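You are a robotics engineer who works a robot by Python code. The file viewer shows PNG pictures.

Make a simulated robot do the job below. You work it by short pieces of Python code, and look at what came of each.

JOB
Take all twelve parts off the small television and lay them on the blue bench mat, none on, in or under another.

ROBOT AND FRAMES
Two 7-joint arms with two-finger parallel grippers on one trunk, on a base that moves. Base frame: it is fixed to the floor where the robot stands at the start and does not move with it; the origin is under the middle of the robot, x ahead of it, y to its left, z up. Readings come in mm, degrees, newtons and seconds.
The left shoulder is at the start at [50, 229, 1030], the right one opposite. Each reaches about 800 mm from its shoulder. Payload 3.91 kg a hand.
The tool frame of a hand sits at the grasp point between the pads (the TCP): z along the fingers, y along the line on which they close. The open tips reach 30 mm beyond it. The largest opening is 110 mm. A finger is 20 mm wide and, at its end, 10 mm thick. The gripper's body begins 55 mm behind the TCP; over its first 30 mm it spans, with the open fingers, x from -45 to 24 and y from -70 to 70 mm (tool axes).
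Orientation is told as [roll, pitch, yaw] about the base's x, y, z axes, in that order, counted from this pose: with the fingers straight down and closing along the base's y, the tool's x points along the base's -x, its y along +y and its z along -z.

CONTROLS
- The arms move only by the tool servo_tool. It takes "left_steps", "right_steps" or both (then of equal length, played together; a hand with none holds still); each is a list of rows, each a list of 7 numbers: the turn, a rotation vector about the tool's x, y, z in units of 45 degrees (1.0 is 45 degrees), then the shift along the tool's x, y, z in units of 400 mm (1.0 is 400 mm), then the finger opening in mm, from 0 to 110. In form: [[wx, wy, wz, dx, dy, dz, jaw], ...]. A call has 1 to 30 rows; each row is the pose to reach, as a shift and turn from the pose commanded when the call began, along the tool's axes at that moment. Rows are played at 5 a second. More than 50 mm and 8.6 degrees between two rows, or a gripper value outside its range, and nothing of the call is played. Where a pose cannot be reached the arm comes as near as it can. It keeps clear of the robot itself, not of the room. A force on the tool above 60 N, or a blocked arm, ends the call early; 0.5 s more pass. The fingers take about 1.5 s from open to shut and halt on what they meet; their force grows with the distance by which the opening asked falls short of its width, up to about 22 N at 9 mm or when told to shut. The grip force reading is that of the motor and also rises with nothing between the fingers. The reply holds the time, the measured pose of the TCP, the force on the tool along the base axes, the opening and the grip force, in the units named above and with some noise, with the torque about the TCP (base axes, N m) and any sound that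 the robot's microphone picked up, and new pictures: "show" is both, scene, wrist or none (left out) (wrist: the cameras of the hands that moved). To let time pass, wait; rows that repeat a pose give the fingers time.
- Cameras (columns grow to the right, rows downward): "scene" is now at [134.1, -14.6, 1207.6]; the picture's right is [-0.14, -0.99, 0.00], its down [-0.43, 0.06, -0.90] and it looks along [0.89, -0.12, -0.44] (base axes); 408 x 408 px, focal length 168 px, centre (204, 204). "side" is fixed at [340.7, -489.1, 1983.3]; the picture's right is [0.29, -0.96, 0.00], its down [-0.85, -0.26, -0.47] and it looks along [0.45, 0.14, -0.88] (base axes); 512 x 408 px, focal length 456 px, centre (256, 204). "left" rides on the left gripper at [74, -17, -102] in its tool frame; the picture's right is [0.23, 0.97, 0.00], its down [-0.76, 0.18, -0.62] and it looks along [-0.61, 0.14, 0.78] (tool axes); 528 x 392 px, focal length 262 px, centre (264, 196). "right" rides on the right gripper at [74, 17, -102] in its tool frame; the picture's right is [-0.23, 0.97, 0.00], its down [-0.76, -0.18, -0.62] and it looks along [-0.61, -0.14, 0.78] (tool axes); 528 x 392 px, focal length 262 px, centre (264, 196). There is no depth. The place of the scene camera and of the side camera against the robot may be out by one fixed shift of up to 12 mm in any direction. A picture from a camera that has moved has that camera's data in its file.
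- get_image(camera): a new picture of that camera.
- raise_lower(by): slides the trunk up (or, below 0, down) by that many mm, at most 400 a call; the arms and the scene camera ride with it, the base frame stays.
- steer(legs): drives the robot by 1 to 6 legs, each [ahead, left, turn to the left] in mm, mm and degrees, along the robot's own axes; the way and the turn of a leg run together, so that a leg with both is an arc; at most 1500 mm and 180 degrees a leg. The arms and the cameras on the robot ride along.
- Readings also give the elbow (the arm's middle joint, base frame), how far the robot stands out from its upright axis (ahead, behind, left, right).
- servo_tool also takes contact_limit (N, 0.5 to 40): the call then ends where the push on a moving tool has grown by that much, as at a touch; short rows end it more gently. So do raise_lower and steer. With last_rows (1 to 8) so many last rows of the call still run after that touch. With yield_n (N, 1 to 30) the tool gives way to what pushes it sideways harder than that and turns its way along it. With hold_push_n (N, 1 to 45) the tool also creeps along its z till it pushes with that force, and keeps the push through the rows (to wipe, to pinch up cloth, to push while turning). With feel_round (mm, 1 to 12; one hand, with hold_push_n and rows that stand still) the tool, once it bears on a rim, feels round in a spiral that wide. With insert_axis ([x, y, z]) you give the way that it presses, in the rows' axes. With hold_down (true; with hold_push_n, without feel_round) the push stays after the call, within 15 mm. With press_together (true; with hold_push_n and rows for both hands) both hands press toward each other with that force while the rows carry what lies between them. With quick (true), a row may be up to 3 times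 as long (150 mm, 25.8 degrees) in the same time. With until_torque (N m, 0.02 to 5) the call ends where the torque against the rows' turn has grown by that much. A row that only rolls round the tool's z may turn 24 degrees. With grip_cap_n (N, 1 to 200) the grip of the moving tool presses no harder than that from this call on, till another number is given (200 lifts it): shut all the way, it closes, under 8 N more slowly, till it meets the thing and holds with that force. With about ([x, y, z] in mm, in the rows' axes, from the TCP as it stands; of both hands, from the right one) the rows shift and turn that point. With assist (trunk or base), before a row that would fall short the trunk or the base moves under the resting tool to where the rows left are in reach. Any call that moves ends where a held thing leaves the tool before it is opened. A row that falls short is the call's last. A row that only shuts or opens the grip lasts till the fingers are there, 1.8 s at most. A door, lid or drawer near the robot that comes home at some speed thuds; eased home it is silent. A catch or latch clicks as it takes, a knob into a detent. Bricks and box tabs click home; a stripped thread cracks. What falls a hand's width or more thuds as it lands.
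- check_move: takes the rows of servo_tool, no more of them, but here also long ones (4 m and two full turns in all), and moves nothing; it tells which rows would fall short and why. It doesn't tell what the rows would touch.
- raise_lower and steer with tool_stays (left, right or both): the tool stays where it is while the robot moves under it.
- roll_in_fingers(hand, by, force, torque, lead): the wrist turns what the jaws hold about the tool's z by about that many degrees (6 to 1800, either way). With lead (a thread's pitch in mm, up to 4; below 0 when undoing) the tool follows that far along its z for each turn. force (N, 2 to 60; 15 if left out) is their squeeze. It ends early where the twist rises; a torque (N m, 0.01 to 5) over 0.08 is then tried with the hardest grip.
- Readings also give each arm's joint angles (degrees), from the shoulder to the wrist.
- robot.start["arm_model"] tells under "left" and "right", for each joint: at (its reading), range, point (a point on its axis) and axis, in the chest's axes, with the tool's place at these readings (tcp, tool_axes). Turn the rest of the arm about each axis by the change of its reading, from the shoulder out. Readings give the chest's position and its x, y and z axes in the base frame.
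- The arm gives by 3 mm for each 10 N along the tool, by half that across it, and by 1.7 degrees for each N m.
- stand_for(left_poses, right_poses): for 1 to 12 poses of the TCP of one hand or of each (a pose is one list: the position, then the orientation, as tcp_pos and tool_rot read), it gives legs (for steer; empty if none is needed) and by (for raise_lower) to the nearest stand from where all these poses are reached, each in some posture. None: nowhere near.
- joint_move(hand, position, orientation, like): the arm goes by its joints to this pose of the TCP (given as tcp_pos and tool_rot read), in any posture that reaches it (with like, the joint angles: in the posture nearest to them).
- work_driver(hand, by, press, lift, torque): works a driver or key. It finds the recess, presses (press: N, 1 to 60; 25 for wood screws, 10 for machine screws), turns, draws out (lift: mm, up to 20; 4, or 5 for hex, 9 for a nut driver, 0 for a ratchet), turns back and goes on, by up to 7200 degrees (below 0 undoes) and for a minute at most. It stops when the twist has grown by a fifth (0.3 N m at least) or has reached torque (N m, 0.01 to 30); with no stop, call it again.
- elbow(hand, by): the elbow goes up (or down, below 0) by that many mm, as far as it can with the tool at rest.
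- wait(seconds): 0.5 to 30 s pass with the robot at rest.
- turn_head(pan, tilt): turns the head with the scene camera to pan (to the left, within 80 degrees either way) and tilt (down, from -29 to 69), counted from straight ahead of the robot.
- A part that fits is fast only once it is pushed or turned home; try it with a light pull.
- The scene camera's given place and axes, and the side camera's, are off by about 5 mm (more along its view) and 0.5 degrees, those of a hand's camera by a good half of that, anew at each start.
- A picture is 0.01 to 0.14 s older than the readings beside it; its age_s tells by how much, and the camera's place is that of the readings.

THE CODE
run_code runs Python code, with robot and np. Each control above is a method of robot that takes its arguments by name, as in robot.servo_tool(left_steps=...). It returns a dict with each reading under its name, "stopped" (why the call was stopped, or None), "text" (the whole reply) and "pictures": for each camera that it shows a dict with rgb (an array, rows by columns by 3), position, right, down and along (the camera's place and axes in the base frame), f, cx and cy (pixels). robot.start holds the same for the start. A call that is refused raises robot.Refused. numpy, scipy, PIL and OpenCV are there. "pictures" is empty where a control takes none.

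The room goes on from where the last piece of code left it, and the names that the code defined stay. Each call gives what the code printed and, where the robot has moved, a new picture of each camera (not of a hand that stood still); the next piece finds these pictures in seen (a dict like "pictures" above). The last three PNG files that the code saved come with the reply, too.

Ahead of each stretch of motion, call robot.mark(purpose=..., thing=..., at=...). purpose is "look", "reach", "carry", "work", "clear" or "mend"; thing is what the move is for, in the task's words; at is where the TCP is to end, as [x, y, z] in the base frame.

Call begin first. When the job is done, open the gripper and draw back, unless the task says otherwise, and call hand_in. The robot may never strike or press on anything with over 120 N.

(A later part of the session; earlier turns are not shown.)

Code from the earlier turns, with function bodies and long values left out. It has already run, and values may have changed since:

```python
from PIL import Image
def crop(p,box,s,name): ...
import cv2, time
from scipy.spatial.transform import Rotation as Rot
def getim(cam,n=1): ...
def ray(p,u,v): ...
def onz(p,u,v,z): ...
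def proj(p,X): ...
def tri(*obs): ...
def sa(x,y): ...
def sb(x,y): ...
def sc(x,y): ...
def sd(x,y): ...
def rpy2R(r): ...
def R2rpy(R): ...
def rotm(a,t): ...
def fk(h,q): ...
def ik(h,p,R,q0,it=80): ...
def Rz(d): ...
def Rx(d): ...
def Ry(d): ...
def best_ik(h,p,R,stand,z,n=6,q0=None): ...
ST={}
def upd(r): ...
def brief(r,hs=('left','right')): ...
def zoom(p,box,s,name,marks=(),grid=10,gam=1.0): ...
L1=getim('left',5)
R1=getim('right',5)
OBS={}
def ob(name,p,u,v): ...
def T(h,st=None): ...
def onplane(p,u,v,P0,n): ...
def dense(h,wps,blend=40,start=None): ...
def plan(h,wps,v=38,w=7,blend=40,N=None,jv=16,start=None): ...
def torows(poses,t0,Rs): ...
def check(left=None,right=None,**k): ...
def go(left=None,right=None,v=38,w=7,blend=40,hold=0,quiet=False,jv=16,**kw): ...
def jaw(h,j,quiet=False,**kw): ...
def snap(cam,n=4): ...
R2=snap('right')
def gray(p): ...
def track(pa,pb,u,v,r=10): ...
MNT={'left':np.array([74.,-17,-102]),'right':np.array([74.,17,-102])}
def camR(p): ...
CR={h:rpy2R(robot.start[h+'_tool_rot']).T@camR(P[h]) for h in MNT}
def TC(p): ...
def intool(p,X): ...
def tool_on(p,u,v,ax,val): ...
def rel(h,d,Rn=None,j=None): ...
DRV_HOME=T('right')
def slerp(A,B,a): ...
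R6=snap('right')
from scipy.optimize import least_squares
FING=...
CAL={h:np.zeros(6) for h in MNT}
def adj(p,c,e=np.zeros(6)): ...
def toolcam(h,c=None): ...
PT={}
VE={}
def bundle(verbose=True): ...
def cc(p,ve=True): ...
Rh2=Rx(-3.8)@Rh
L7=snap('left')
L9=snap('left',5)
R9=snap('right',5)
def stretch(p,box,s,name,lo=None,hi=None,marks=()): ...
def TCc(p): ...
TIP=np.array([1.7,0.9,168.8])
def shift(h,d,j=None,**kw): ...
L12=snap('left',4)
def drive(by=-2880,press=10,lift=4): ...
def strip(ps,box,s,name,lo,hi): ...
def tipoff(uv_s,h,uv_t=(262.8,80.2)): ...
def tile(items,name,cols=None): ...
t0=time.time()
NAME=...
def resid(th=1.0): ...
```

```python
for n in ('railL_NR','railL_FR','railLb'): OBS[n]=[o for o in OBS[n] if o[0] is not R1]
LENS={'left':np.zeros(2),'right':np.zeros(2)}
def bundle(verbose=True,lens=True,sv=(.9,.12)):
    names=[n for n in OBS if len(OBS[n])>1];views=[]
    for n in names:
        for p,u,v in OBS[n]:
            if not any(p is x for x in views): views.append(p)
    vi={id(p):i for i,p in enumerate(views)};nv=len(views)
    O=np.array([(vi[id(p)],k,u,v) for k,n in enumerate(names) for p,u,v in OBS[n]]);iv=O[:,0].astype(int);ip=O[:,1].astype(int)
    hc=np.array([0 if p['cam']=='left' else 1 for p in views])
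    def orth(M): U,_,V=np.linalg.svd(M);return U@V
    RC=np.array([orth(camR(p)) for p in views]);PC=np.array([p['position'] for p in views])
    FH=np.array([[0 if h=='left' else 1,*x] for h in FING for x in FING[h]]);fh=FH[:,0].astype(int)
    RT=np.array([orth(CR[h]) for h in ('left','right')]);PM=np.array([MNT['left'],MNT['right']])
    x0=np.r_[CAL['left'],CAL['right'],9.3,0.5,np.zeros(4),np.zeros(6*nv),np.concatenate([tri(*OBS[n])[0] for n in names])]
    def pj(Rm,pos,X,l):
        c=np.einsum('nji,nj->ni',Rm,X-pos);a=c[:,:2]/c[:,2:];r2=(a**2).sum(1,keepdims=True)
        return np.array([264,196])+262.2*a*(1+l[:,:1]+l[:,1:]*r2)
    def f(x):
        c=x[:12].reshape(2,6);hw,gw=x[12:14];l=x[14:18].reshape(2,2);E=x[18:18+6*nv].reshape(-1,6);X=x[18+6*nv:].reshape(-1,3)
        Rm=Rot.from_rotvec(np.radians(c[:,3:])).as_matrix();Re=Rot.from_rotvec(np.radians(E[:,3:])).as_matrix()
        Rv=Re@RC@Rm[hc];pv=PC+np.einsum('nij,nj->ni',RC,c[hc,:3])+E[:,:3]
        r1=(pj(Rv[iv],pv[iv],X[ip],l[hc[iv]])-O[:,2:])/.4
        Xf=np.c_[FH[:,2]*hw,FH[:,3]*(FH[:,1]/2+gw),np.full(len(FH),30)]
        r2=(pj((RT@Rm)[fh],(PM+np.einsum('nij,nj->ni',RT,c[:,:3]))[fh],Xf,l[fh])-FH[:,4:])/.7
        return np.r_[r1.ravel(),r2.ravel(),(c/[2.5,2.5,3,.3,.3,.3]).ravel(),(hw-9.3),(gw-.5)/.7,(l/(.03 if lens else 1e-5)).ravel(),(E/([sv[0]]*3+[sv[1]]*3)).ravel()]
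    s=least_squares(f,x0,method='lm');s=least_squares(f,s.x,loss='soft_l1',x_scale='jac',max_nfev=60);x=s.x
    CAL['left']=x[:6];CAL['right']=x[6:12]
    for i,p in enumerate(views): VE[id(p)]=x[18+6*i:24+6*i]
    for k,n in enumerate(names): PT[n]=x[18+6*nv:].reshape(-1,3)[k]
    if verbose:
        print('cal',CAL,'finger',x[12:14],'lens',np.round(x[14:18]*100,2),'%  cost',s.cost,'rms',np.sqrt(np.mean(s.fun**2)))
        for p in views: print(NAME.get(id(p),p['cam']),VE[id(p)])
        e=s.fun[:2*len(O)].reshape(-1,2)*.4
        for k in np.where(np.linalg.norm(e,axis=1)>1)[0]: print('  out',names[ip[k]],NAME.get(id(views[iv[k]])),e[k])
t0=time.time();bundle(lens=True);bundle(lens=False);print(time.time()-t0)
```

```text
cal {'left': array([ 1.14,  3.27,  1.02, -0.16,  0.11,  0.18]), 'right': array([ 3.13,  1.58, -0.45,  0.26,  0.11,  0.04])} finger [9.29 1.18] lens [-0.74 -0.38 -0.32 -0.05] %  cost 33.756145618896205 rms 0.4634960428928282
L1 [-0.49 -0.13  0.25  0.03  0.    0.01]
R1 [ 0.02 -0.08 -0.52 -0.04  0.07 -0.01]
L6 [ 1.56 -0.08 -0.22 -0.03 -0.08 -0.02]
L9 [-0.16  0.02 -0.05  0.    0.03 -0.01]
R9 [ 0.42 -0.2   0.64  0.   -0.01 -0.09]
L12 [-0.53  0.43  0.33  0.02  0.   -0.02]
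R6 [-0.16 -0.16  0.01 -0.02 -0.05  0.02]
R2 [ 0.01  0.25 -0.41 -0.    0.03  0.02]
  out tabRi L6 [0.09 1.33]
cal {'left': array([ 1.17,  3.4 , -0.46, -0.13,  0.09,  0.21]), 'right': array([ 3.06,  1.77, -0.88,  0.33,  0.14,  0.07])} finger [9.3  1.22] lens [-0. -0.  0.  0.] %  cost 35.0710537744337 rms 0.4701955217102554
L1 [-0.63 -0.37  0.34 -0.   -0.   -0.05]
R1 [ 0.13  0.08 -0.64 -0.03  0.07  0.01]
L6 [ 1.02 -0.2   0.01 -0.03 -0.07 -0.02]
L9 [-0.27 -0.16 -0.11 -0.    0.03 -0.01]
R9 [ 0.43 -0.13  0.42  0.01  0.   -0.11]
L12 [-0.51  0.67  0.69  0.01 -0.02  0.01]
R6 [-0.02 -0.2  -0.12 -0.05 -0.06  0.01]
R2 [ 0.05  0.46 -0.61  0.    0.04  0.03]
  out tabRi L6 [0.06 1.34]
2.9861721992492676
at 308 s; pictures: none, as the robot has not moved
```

```python
for n in PT: print(n,PT[n])
for st in [(330,-200,-22),(332,-190,-25),(332,-210,-28)]:
    print(st)
    for z in (1230,):
        for nm,X in (('csR',PT['csR']),('csL',PT['csL'])):
            print('  ',nm,best_ik('left',X+[0,0,175],rpy2R([0,0,90]),st,z,q0=[90,60,-85,60,-90,95,0]))
    for z in (1230,1130):
        print('   drv home',z,best_ik('right',DRV_HOME[0]+[-15,-12,0],DRV_HOME[1],st,z,q0=[80,30,-109,70,-82,57,-139]))
```

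```text
ir1 [ 740.07 -235.48  872.59]
ir2 [ 740.81 -210.96  872.85]
ir3 [ 777.32 -211.83  873.8 ]
ir4 [ 776.71 -236.18  873.85]
gRo [ 759.22 -193.64  873.7 ]
gRi [ 761.11 -123.65  873.  ]
magR [ 760.27 -158.65  882.75]
scrR [779.23 -90.39 879.77]
pNR [ 790.66 -234.62  871.06]
plFR [ 806.15 -104.77  874.63]
plNR [ 759.2  -103.58  874.9 ]
neckFR [789.06 -72.47 896.69]
tabRo [ 760.   -177.63  877.34]
tabRi [ 760.91 -139.74  877.31]
greenNL [975.58   8.55 874.36]
greyFR [944.62  20.61 878.8 ]
scrL [780.94 -19.26 881.21]
plFL [808.35  -6.21 875.2 ]
gLi [764.54  15.53 873.33]
gLo [766.57  85.11 873.29]
magL [765.4   49.55 885.38]
tabLi [765.18  31.12 878.59]
tabLo [766.32  69.02 878.38]
pNL [798.75 122.66 873.69]
greyNR [842.02  23.87 872.76]
greyNL [844.7  106.42 872.61]
k1 [752.45 115.9  882.41]
k3 [767.64 115.72 881.73]
k5 [782.38 114.94 882.46]
greenNR [ 974.06 -128.97  872.78]
greyFL [952.24 103.55 872.52]
pFR [ 999.78 -239.42  872.01]
csR [1010.54 -170.46  880.51]
ctR1 [ 987.14 -180.19  884.47]
ctR2 [ 988.   -159.05  883.81]
railRa [ 860.8  -115.85  888.32]
railRb [ 935.77 -117.73  887.78]
railR_NR [ 848.28 -125.44  887.42]
railR_FR [ 947.49 -128.13  888.17]
csL [1020.35   57.49  874.49]
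ctL1 [997.03  46.39 880.17]
ctL2 [999.35  70.37 879.9 ]
railL_NL [850.52  11.87 889.03]
railL_NR [850.97  -7.17 887.28]
railL_FR [924.96 -38.82 914.72]
railLb [914.18 -29.61 916.14]
(330, -200, -22)
   csR (31, array([ 100.,   28., -112.,   49.,  -72.,   84.,  -50.]))
   csL (30, array([ 101.,   54., -111.,   54.,  -78.,   85.,  -70.]))
   drv home 1230 (12, array([  70.,  -11.,  -96.,   38.,  -92.,   68., -151.]))
   drv home 1130 (17, array([  84.,   -6., -100.,   52.,  -81.,   73., -143.]))
(332, -190, -25)
   csR (30, array([  99.,   33., -107.,   54.,  -77.,   85.,  -46.]))
   csL (28, array([ 100.,   60., -106.,   59.,  -82.,   87.,  -66.]))
   drv home 1230 (8, array([  67.,  -15.,  -85.,   33., -102.,   72., -156.]))
   drv home 1130 (14, array([  81.,   -9.,  -94.,   48.,  -87.,   76., -146.]))
(332, -210, -28)
   csR (27, array([ 107.,   40., -120.,   61.,  -69.,   80.,  -46.]))
   csL (30, array([ 108.,   66., -116.,   62.,  -79.,   85.,  -69.]))
   drv home 1230 None
   drv home 1130 (5, array([  80.,  -18.,  -92.,   40.,  -89.,   78., -149.]))
at 308 s; pictures: none, as the robot has not moved
```

```python
def legto(x,y,th):
    bx,by,bt=ST['robot x, y, heading'];d=(Rz(bt).T@[x-bx,y-by,0])[:2];a=np.radians(th-bt)
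    if abs(a)>1e-4:
        V=np.array([[np.sin(a),-(1-np.cos(a))],[1-np.cos(a),np.sin(a)]])/a;d=np.linalg.solve(V,d)
    return [float(d[0]),float(d[1]),float(th-bt)]
robot.mark(purpose='reach',thing='clip screw (right)',at=[1010,-170,1056])
r=shift('left',[0,0,70],v=30)
leg=legto(326,-198,-22);print(leg)
r=upd(robot.steer(legs=[leg]));brief(r);print(r['stands out'])
```

```text
t 309.9 stopped: None | base [316.7, -128.2, 0.8] chest z 1236.1
  left [781.4, -20.8, 1122.0] [-0.6, -0.9, -144.7] F [-0.3, 0.3, -0.2] M [-0.02, -0.01, 0.0] w 29.4 g 21.6 q [93, 29, -80, 94, -86, 102, 100]
  >> left joints allow a turn about the tool's z of: [270.0, -70.0]
[22.126807282038843, -67.34158180161057, -22.8]
t 311.8 stopped: None | base [326.2, -201.6, -22.7] chest z 1236.4
  left [796.0, -282.6, 1121.9] [-0.5, -0.7, -168.0] F [0.3, -0.2, -0.9] M [0.02, -0.02, -0.04] w 29.4 g 22.0 q [93, 29, -80, 94, -86, 101, 100]
  right [693.2, -505.7, 1014.3] [-0.9, 74.9, -114.4] F [0.5, -0.2, 0.1] M [0.02, -0.03, -0.01] w 69.7 g 0.1 q [67, 58, -90, 93, -18, 50, -102]
[543.0, 295.0, 428.0, 542.0]
at 312 s; pictures: scene, right, left, side
```

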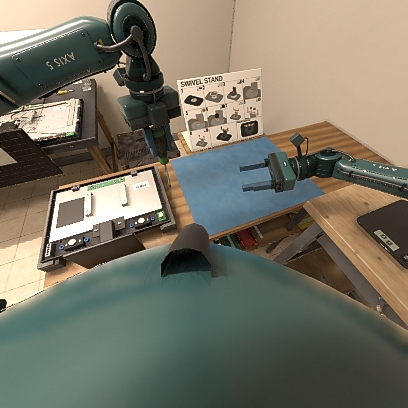

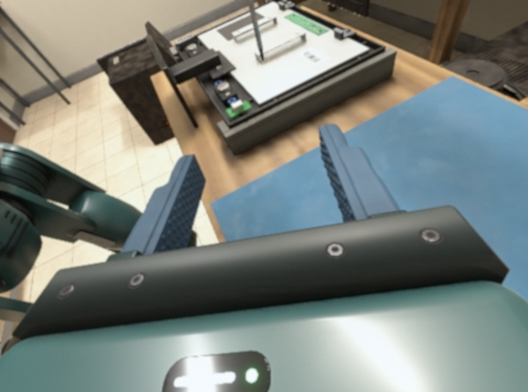

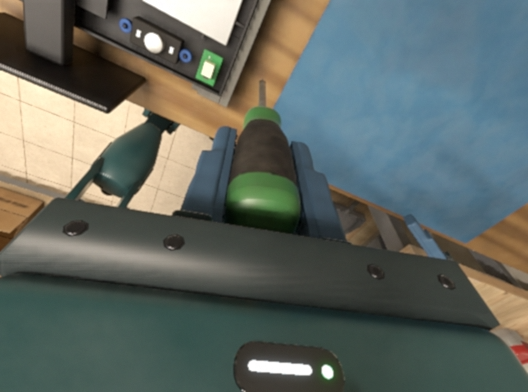

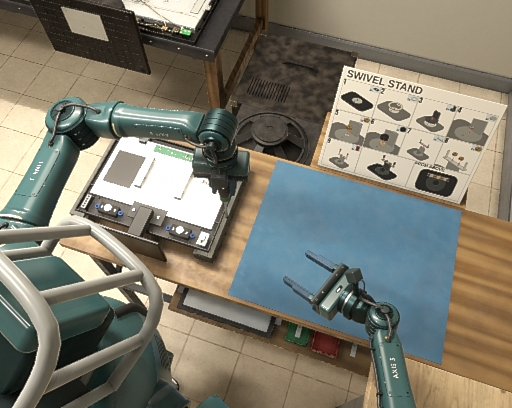

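```python
L20=snap('left',5)
Rv=rpy2R([0,0,-168])
tgt=PT['csR']+[0,0,20]-Rv@TIP
check(left=[(tgt+[-25,-12,28],Rv,0),(tgt,Rv,0)])
r=go(left=[(tgt+[-25,-12,28],Rv,0),(tgt,Rv,0)],v=32,blend=30)
L21=snap('left',5);R21=snap('right',4)
zoom(L20,(235,55,295,115),12,'a.png',grid=5)
zoom(cc(L21),(215,35,315,135),11,'b.png',marks=[PT['csR'],PT['ctR1'],PT['ctR2']],gam=.8)
zoom(cc(L21),(0,0,528,240),2.4,'c.png',marks=list(PT.values()),grid=50)
```

```text
check: every row is in reach
t 314.4 stopped: None | base [326.2, -201.8, -22.7] chest z 1236.4
  left [1011.3, -171.9, 1068.4] [-0.2, 0.0, -168.1] F [-0.1, -0.8, -1.1] M [0.0, 0.0, -0.02] w 29.4 g 21.8 q [90, 29, -83, 47, -95, 95, 52]
  >> left joints allow a turn about the tool's z of: [220.0, -120.0]
at 314 s; pictures: scene, left, side, a.png, b.png, c.png
```

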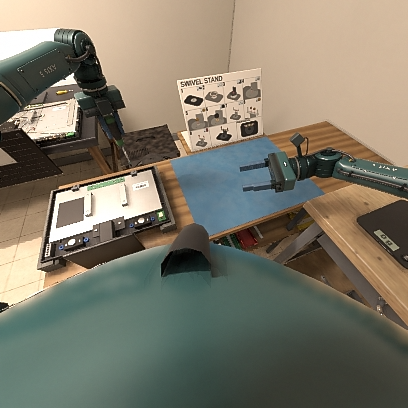

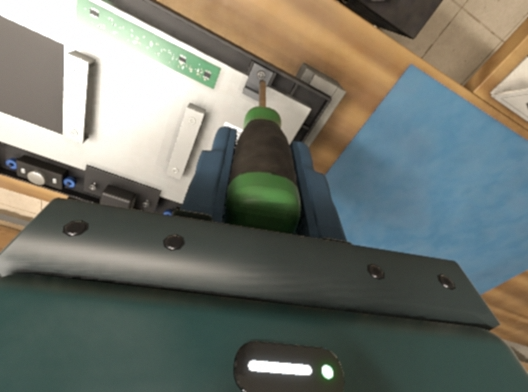

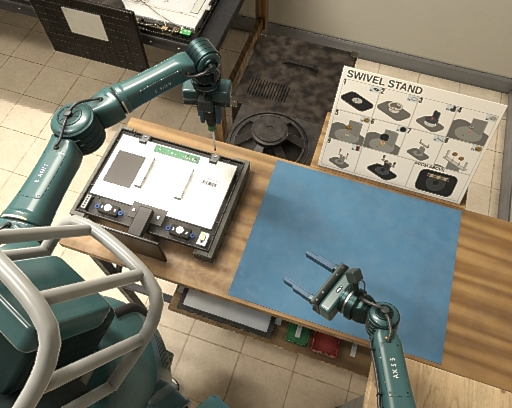

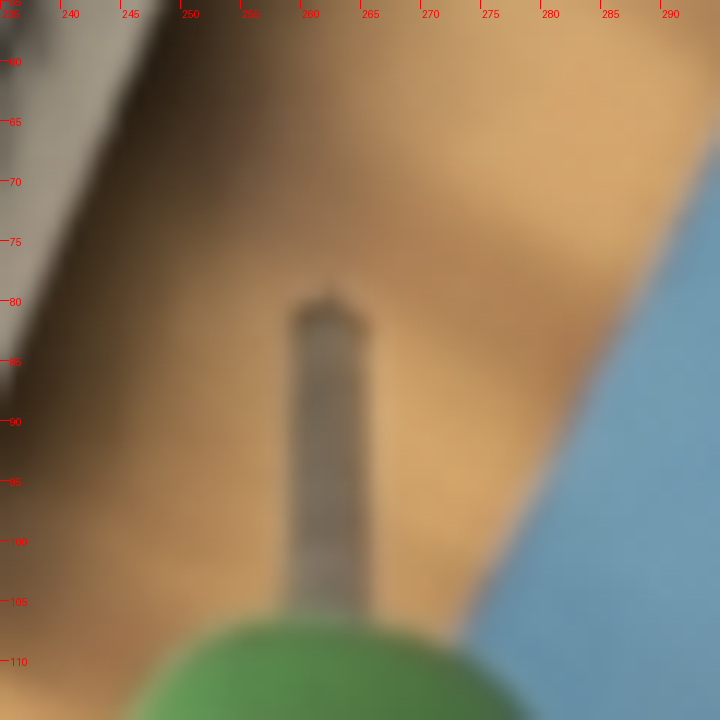

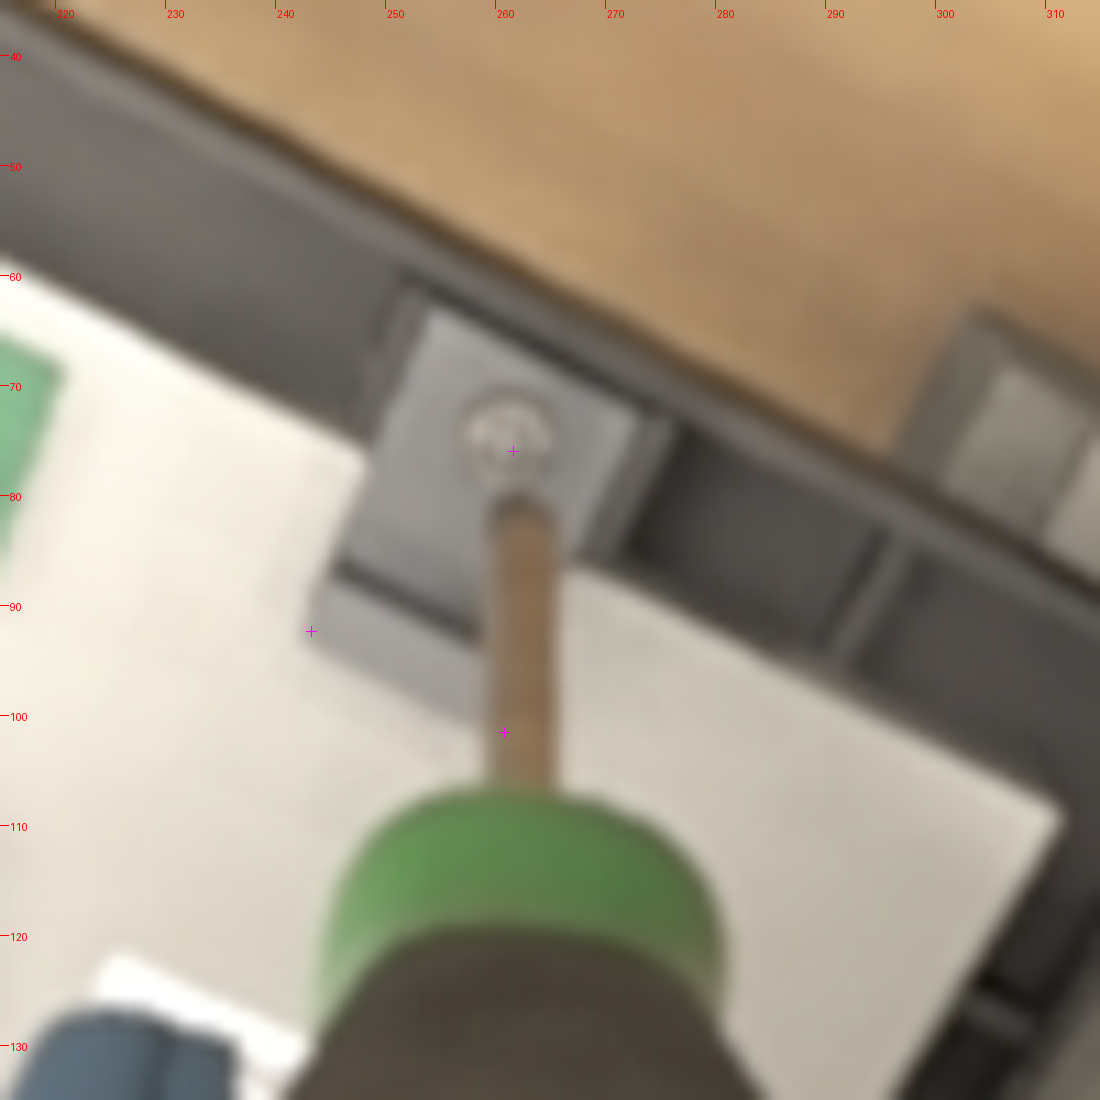

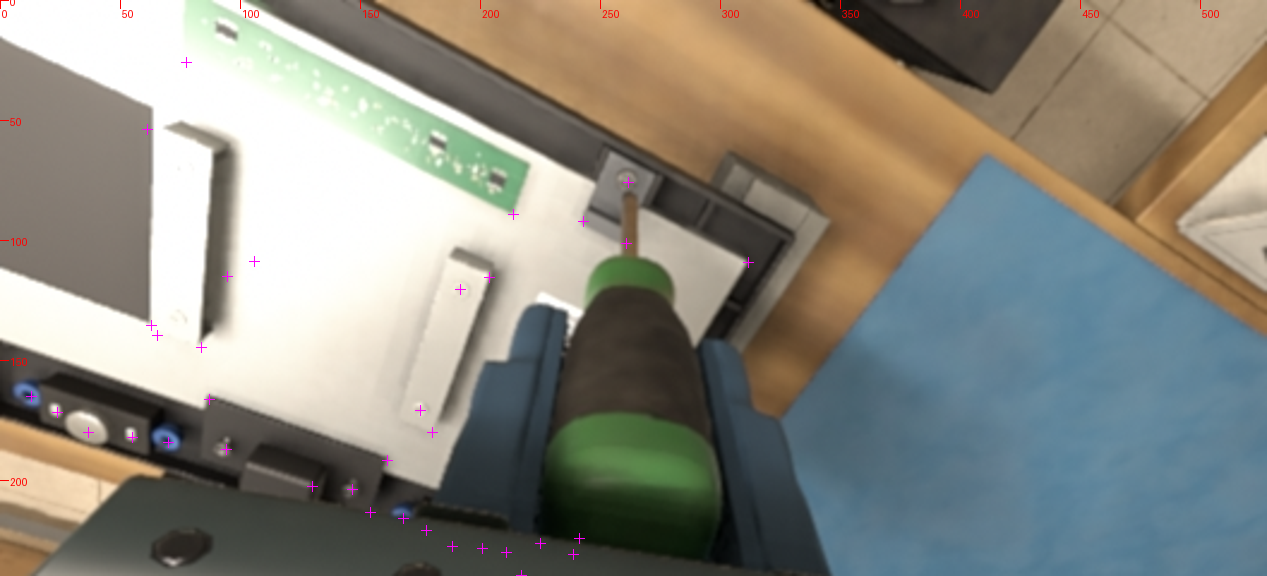

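```python
tc=toolcam('left');TUV=(262.4,79.4)
t,R=TC(L21);h=(t+R@TIP)[2]-880.5;print('h',h)
o=tipoff((261.2,75.1),h,TUV)
r=go(left=[rel('left',[o[0],o[1],h-6])],v=6)
L22=snap('left',5);t,R=TC(L22);print('h',(t+R@TIP)[2]-880.5)
zoom(L22,(235,55,295,115),14,'a.png',grid=5,gam=.8)
```

```text
h 19.759496062532435
tip [  2.39   0.04 168.8 ] screw [  1.22  -1.01 188.56] offset [-1.17 -1.05 19.76]
t 315.5 stopped: None | base [326.2, -201.8, -22.7] chest z 1236.4
  left [1008.3, -172.2, 1056.1] [-0.2, 0.0, -168.1] F [0.3, -0.3, -1.1] M [0.0, 0.02, -0.01] w 29.4 g 21.8 q [88, 30, -84, 48, -95, 93, 53]
  >> left joints allow a turn about the tool's z of: [220.0, -120.0]
h 4.781646062759137
at 316 s; pictures: scene, left, side, a.png
```

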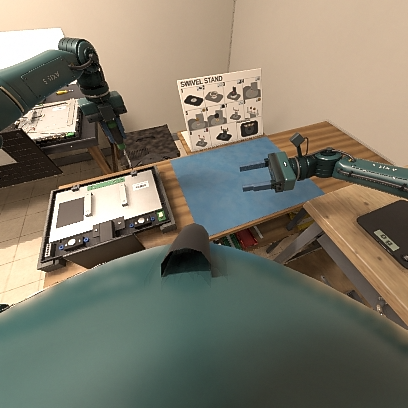

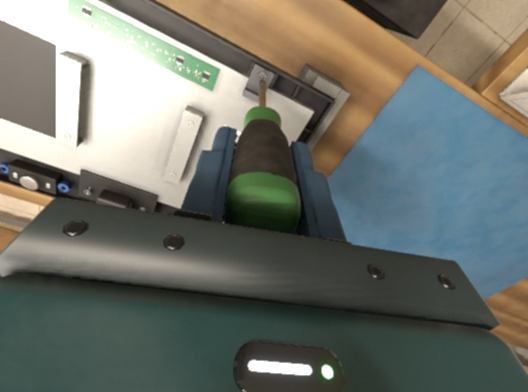

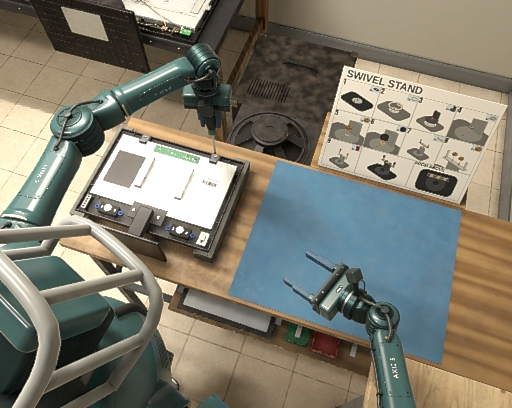

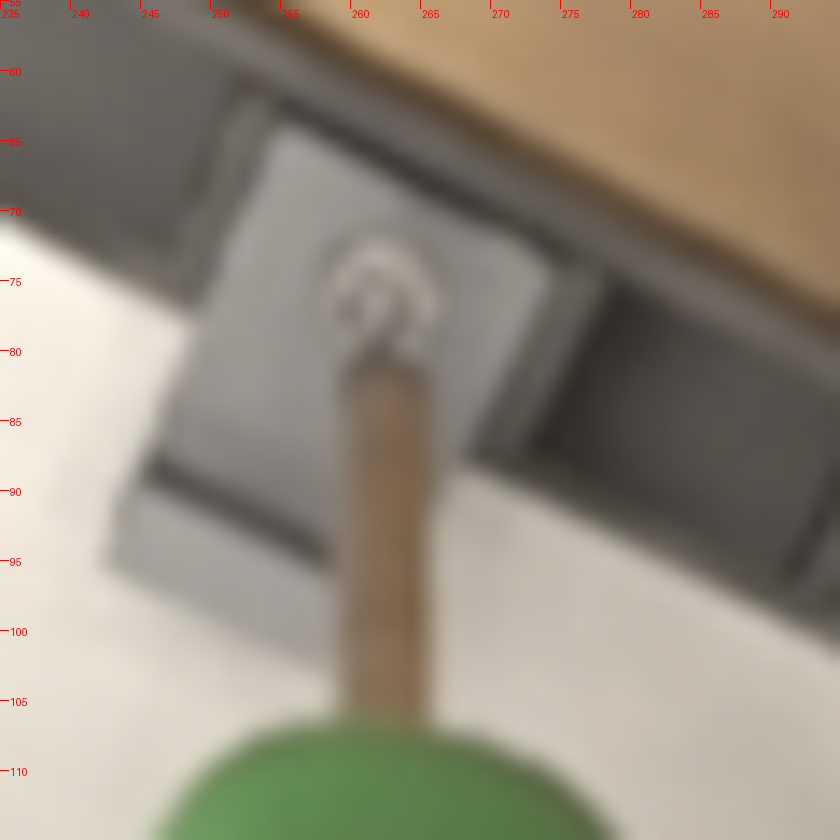

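```python
o=tipoff((262.1,76.4),5.5,TUV)
robot.mark(purpose='work',thing='clip screw (right)',at=[1009,-171,1053])
def undo(nmax=3):
    for i in range(nmax):
        r,p=drive()
        extra=[l for l in r['text'].split('\n') if not l.startswith(('t:','left','right','trunk','robot x','stands','chest','head','turned'))]
        if r['stopped'] or extra: break
    return r,p
r,p=undo()
zoom(p,(215,40,315,140),9,'b.png',grid=10,gam=.8)
```

```text
tip [  2.39   0.04 168.8 ] screw [  3.68  -0.57 174.3 ] offset [ 1.29 -0.61  5.5 ]
t 371.7 stopped: None | base [326.2, -201.8, -22.7] chest z 1236.4
  left [1012.0, -170.9, 1050.5] [-0.3, -0.3, -89.4] F [0.1, -0.6, -0.8] M [0.02, -0.02, 0.03] w 29.4 g 22.5 q [86, 29, -78, 47, -99, 95, 130]
  >> turned: -646.0
tip [1011.28 -170.1   880.55]
t 420.8 stopped: None | base [326.2, -201.8, -22.7] chest z 1236.4
  left [1011.7, -171.4, 1051.1] [-0.5, -0.4, -110.0] F [-0.2, 0.1, -0.6] M [0.0, 0.01, 0.0] w 29.4 g 22.3 q [86, 29, -78, 47, -99, 95, 110]
  >> turned: -912.0
tip [1011.59 -169.5   881.75]
t 443.2 stopped: it comes no further out | base [326.2, -201.8, -22.7] chest z 1236.4
  left [1010.5, -170.7, 1050.8] [0.0, -0.2, -117.9] F [0.6, 0.2, -0.8] M [0.02, 0.02, 0.01] w 29.4 g 21.9 q [86, 29, -78, 47, -99, 95, 102]
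  >> turned: -365.0
  >> stopped: it comes no further out
tip [1011.22 -169.45  884.04]
at 443 s; pictures: scene, left, side, b.png
```

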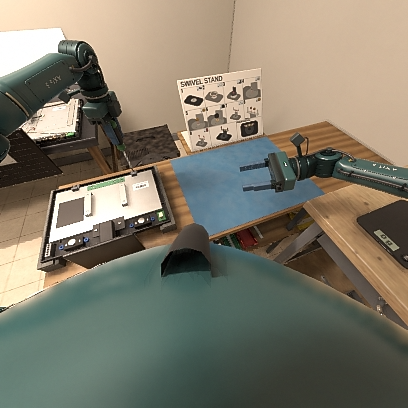

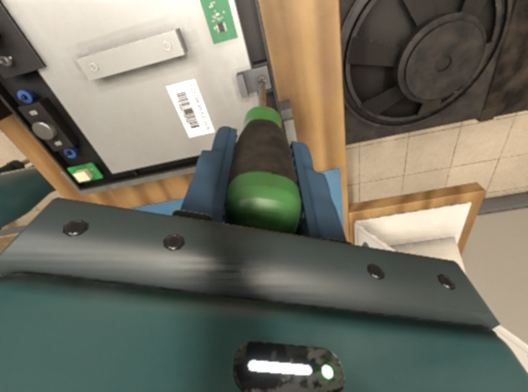

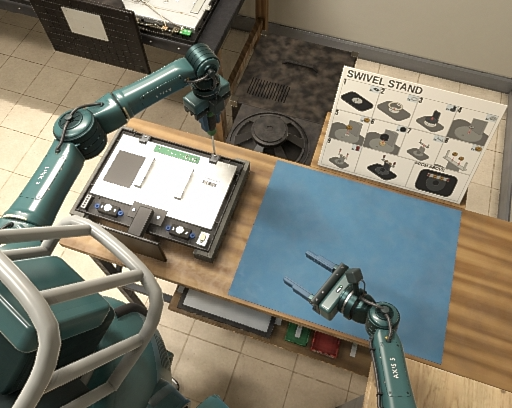

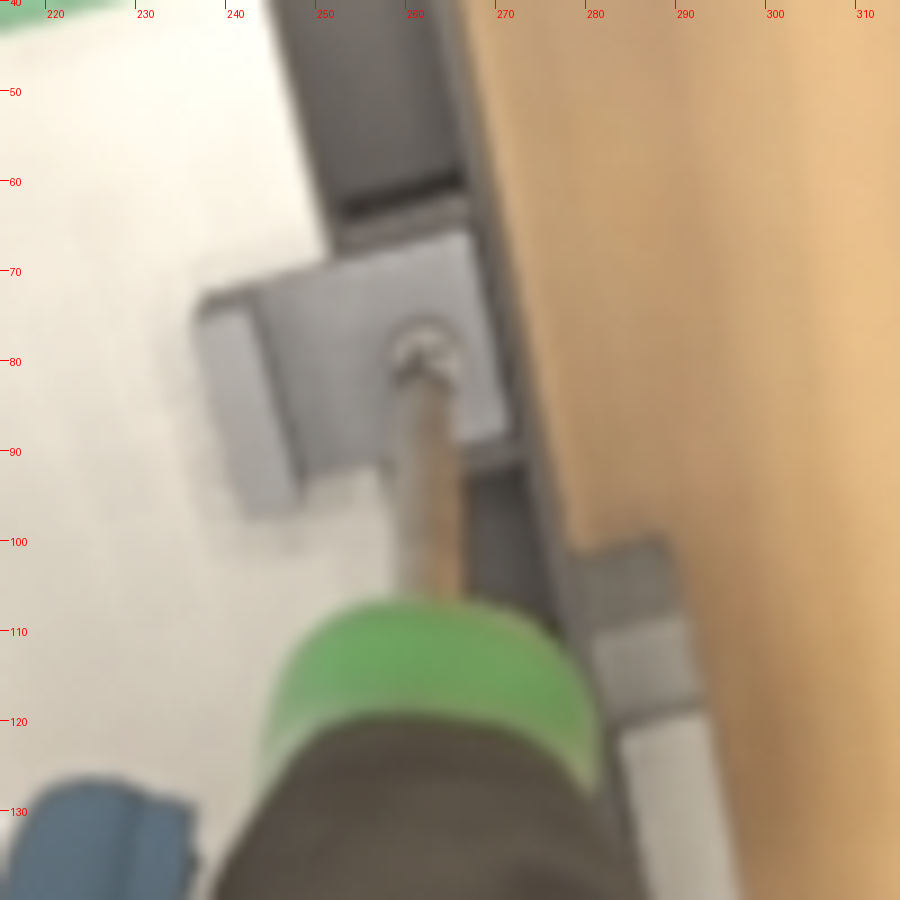

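```python
L23=p
robot.mark(purpose='reach',thing='clip screw (left)',at=[1016,50,1056])
t,R=T('left');Rv=rpy2R([0,0,-118]);d=np.array([5.3,220,6])
r=go(left=[(t+[0,0,32],Rv,0),(t+[d[0],d[1],32],Rv,0),(t+d,Rv,0)],v=34,blend=22)
L24=snap('left',5);t,R=TC(L24);print('tip',t+R@TIP)
zoom(L24,(225,50,295,115),14,'a.png',grid=5,gam=.9)
```

```text
t 445.8 stopped: None | base [326.2, -201.8, -22.7] chest z 1236.4
  left [1016.2, 50.1, 1057.7] [0.0, -0.2, -118.0] F [-0.5, 0.3, -0.3] M [0.01, 0.0, 0.0] w 29.4 g 22.3 q [84, 55, -76, 55, -98, 96, 84]
  >> left joints allow a turn about the tool's z of: [250.0, -90.0]
tip [1016.96   48.79  889.37]
at 446 s; pictures: scene, left, side, a.png
```

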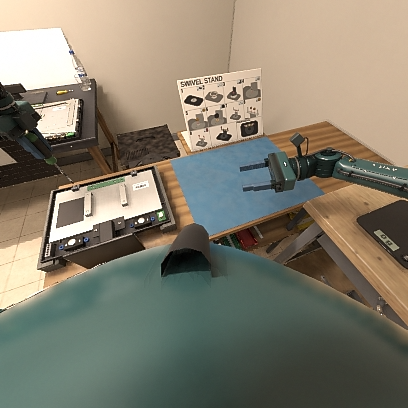

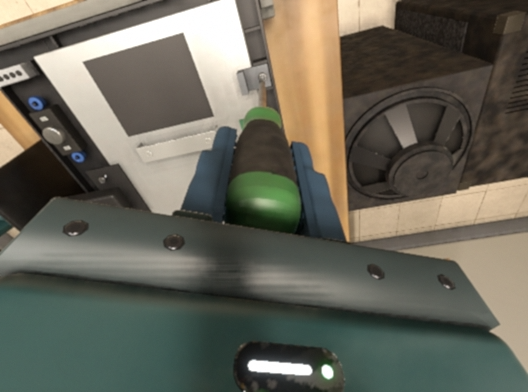

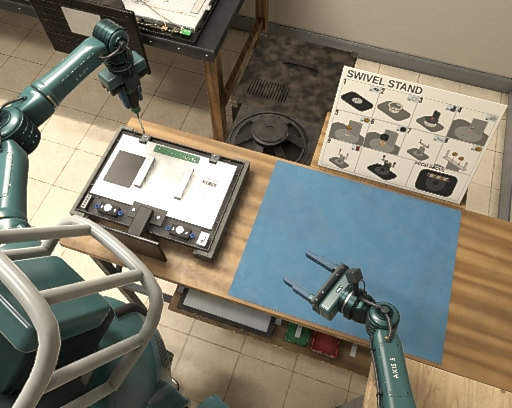

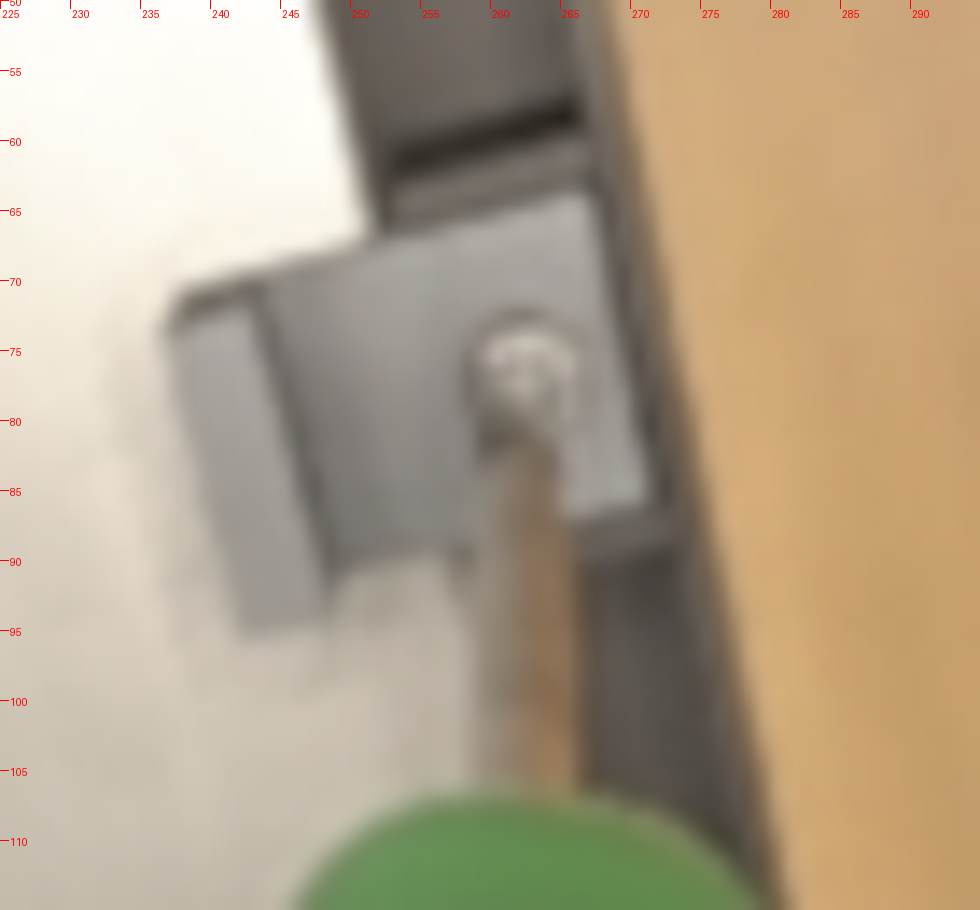

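```python
o=tipoff((262.5,76.9),9,TUV)
robot.mark(purpose='work',thing='clip screw (left)',at=[1016,50,1053])
r,L25=undo()
zoom(L25,(215,40,315,140),9,'b.png',grid=10,gam=.8)
```

```text
tip [  2.39   0.04 168.8 ] screw [  2.45   0.12 177.8 ] offset [0.06 0.08 9.  ]
t 508.6 stopped: None | base [326.2, -201.8, -22.7] chest z 1236.4
  left [1016.7, 50.4, 1050.8] [-0.3, 0.0, -73.6] F [-0.4, -0.9, -2.0] M [-0.01, 0.01, -0.02] w 29.4 g 22.0 q [76, 53, -61, 54, -107, 100, 127]
  >> turned: -848.0
tip [1016.51   51.78  880.84]
t 559.1 stopped: None | base [326.2, -201.8, -22.7] chest z 1236.4
  left [1018.0, 48.4, 1051.9] [-0.3, 0.1, -93.5] F [-0.6, -0.3, -1.0] M [0.01, -0.01, -0.01] w 29.4 g 22.0 q [75, 53, -59, 55, -108, 100, 107]
  >> turned: -913.0
tip [1019.04   51.71  883.46]
t 581.0 stopped: it comes no further out | base [326.2, -201.8, -22.7] chest z 1236.4
  left [1017.9, 50.7, 1052.0] [-0.2, -0.1, -101.4] F [-0.3, -0.7, -0.9] M [-0.02, 0.0, -0.01] w 29.0 g 21.6 q [75, 53, -59, 55, -108, 100, 99]
  >> turned: -365.0
  >> stopped: it comes no further out
tip [1017.73   51.75  881.72]
at 581 s; pictures: scene, left, side, b.png
```

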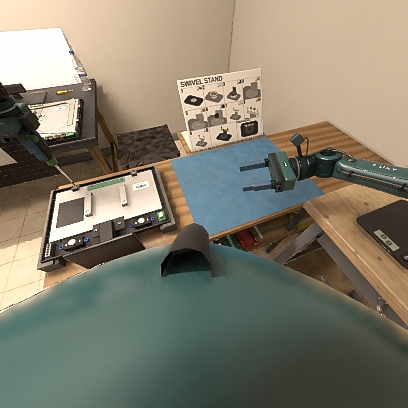

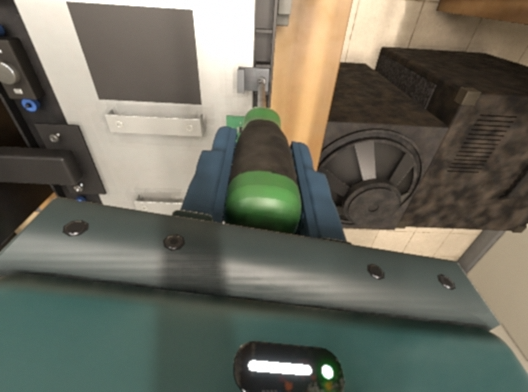

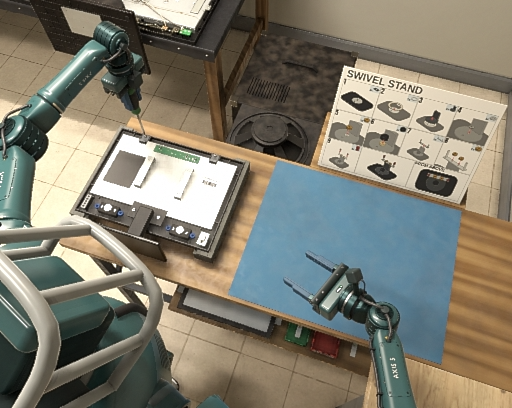

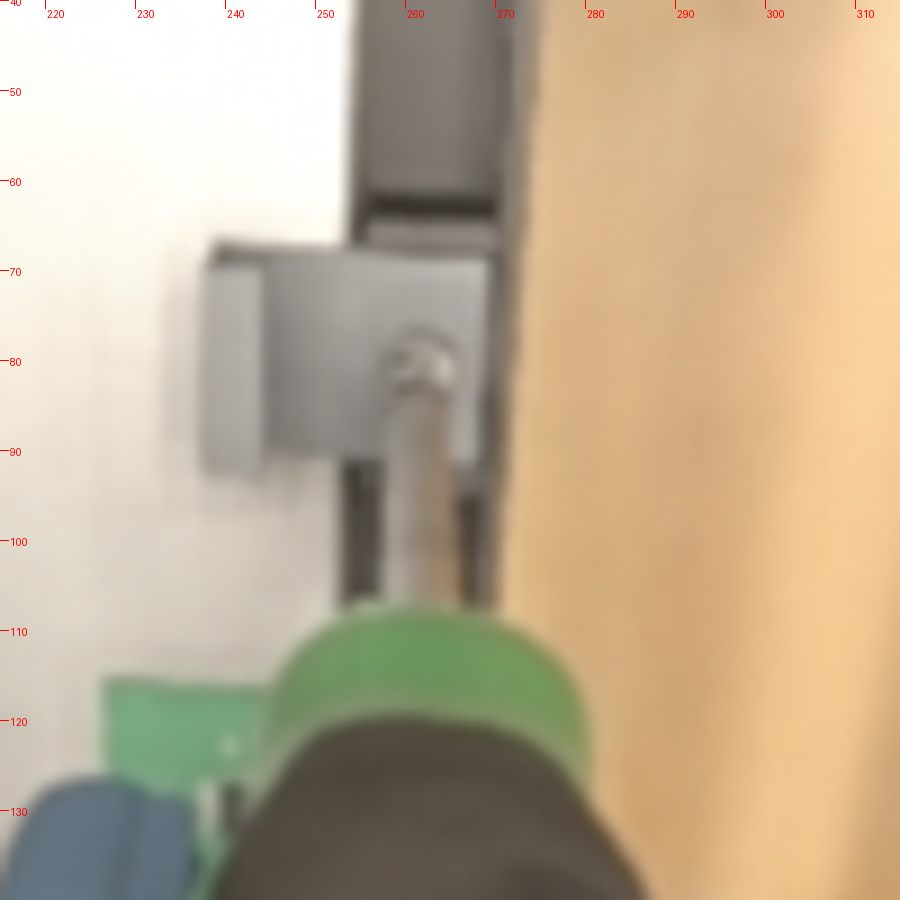

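```python
HL=np.array([745,-325,1112.]);RL=rpy2R([0,0,-113])
Rh3=Rz(-23)@Rh2
grip=HL+RL@[1.2,0,81]
HR3=grip-Rh3@[0,0,23.5]
t,R=T('left')
wl=[(t+[0,0,45],R,0),(HL+[120,150,5],slerp(R,RL,.6),0),(HL,RL,0)]
wr=[(HR3-Rh3[:,2]*75,Rh3,28)]
check(left=wl,right=wr,blend=[25,80,0])
robot.mark(purpose='carry',thing='screwdriver',at=HL.tolist())
r=go(left=wl,right=wr,blend=[25,80,0])
L26=snap('left');R26=snap('right')
zoom(cc(R26),(170,20,350,220),5,'a.png',marks=[grip,grip+[0,0,15],grip-[0,0,88]],gam=.8)
zoom(cc(L26),(190,40,340,190),6,'b.png',gam=.8)
```

```text
check: every row is in reach
t 584.8 stopped: None | base [326.2, -201.8, -22.7] chest z 1240.0
  left [743.3, -324.9, 1112.2] [0.1, 0.0, -113.1] F [1.3, -0.2, -1.0] M [-0.01, 0.04, 0.02] w 29.0 g 21.8 q [92, 22, -81, 98, -87, 99, 166]
  right [707.4, -414.5, 1038.5] [1.0, 86.3, -111.8] F [0.1, -0.4, 0.4] M [0.02, 0.0, -0.02] w 28.5 g 0.1 q [60, 50, -85, 98, -11, 40, -108]
  >> left joints allow a turn about the tool's z of: [330.0, 0.0]
  >> right joints allow a turn about the tool's z of: [320.0, -100.0]
at 585 s; pictures: scene, right, left, side, a.png, b.png
```

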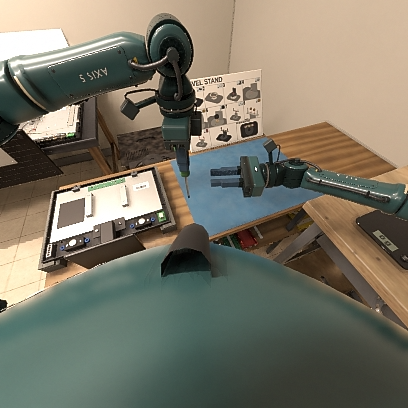

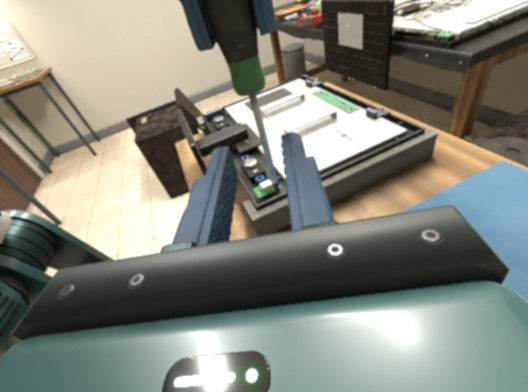

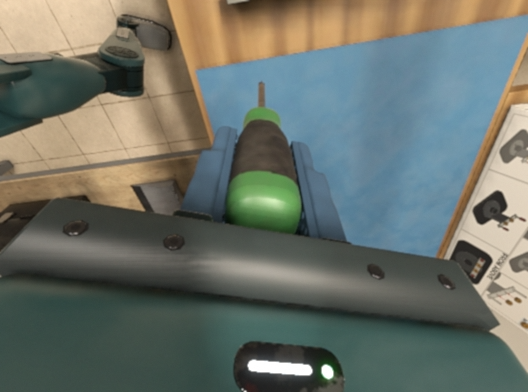

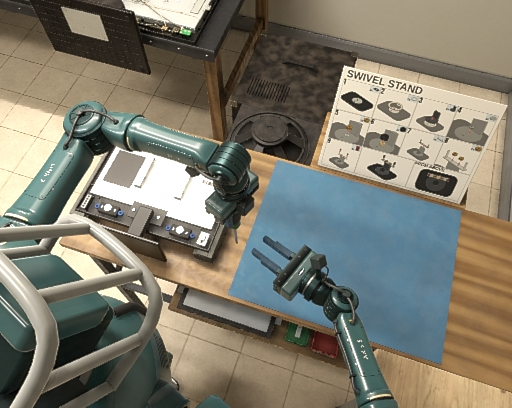

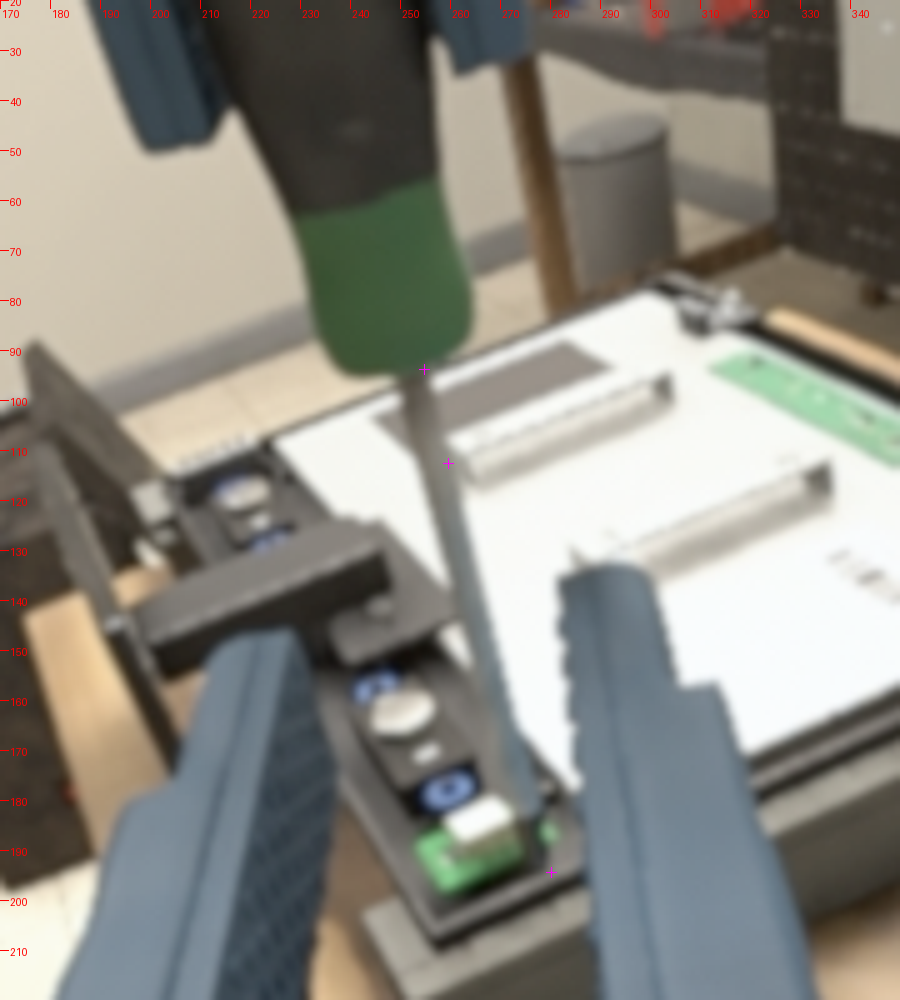

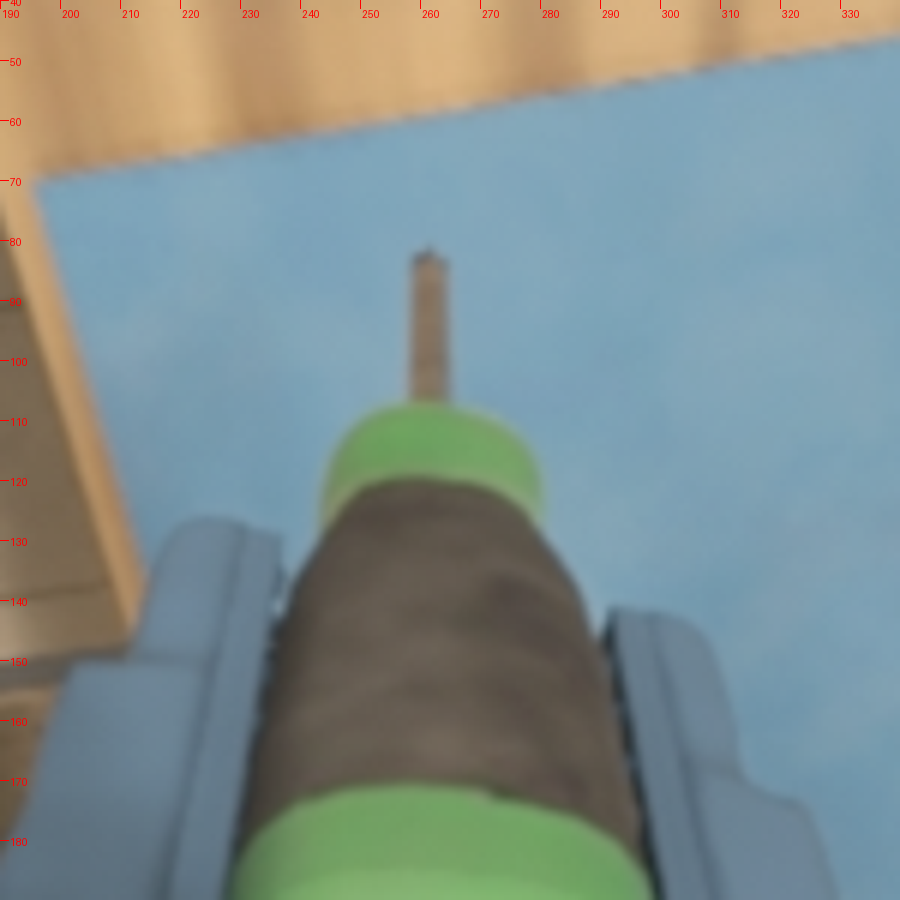

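```python
robot.mark(purpose='reach',thing='screwdriver',at=HR3.round().tolist())
tcur,_=TC(R26);print(tcur,HR3-Rh3[:,2]*75)
r=go(right=[rel('right',[0,-1.4,74],Rh3,16)],v=22)
r=jaw('right',0);brief(r)
R27=snap('right');L27=snap('left')
zoom(R27,(170,20,350,220),5,'a.png',gam=.7)
zoom(L27,(190,40,340,190),6,'b.png',gam=.8)
```

```text
[ 707.7  -413.91 1037.63] [ 707.07 -414.37 1037.53]
t 586.6 stopped: None | base [326.2, -201.8, -22.7] chest z 1240.0
  right [734.8, -346.6, 1031.8] [-1.0, 86.2, -114.4] F [-0.7, -0.6, -0.3] M [0.0, 0.03, -0.01] w 16.1 g 0.1 q [59, 39, -85, 97, -13, 30, -106]
  >> right joints allow a turn about the tool's z of: [330.0, -100.0]
t 587.2 stopped: None | base [326.2, -201.8, -22.7] chest z 1240.0
  right [734.8, -346.5, 1031.8] [-0.5, 86.3, -113.8] F [-0.2, -0.2, 0.3] M [0.02, -0.03, 0.02] w 5.1 g 22.0 q [59, 39, -85, 97, -13, 30, -106]
  >> right joints allow a turn about the tool's z of: [330.0, -100.0]
t 587.2 stopped: None | base [326.2, -201.8, -22.7] chest z 1240.0
  left [743.6, -324.8, 1112.1] [0.2, 0.0, -113.1] F [0.3, 0.3, 0.0] M [-0.02, -0.05, 0.01] w 29.0 g 22.1 q [92, 22, -81, 98, -87, 99, 166]
  right [734.8, -346.5, 1031.8] [-0.5, 86.3, -113.8] F [-0.2, -0.2, 0.3] M [0.02, -0.03, 0.02] w 5.1 g 22.0 q [59, 39, -85, 97, -13, 30, -106]
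  >> right joints allow a turn about the tool's z of: [330.0, -100.0]
at 587 s; pictures: scene, right, side, a.png, b.png
```

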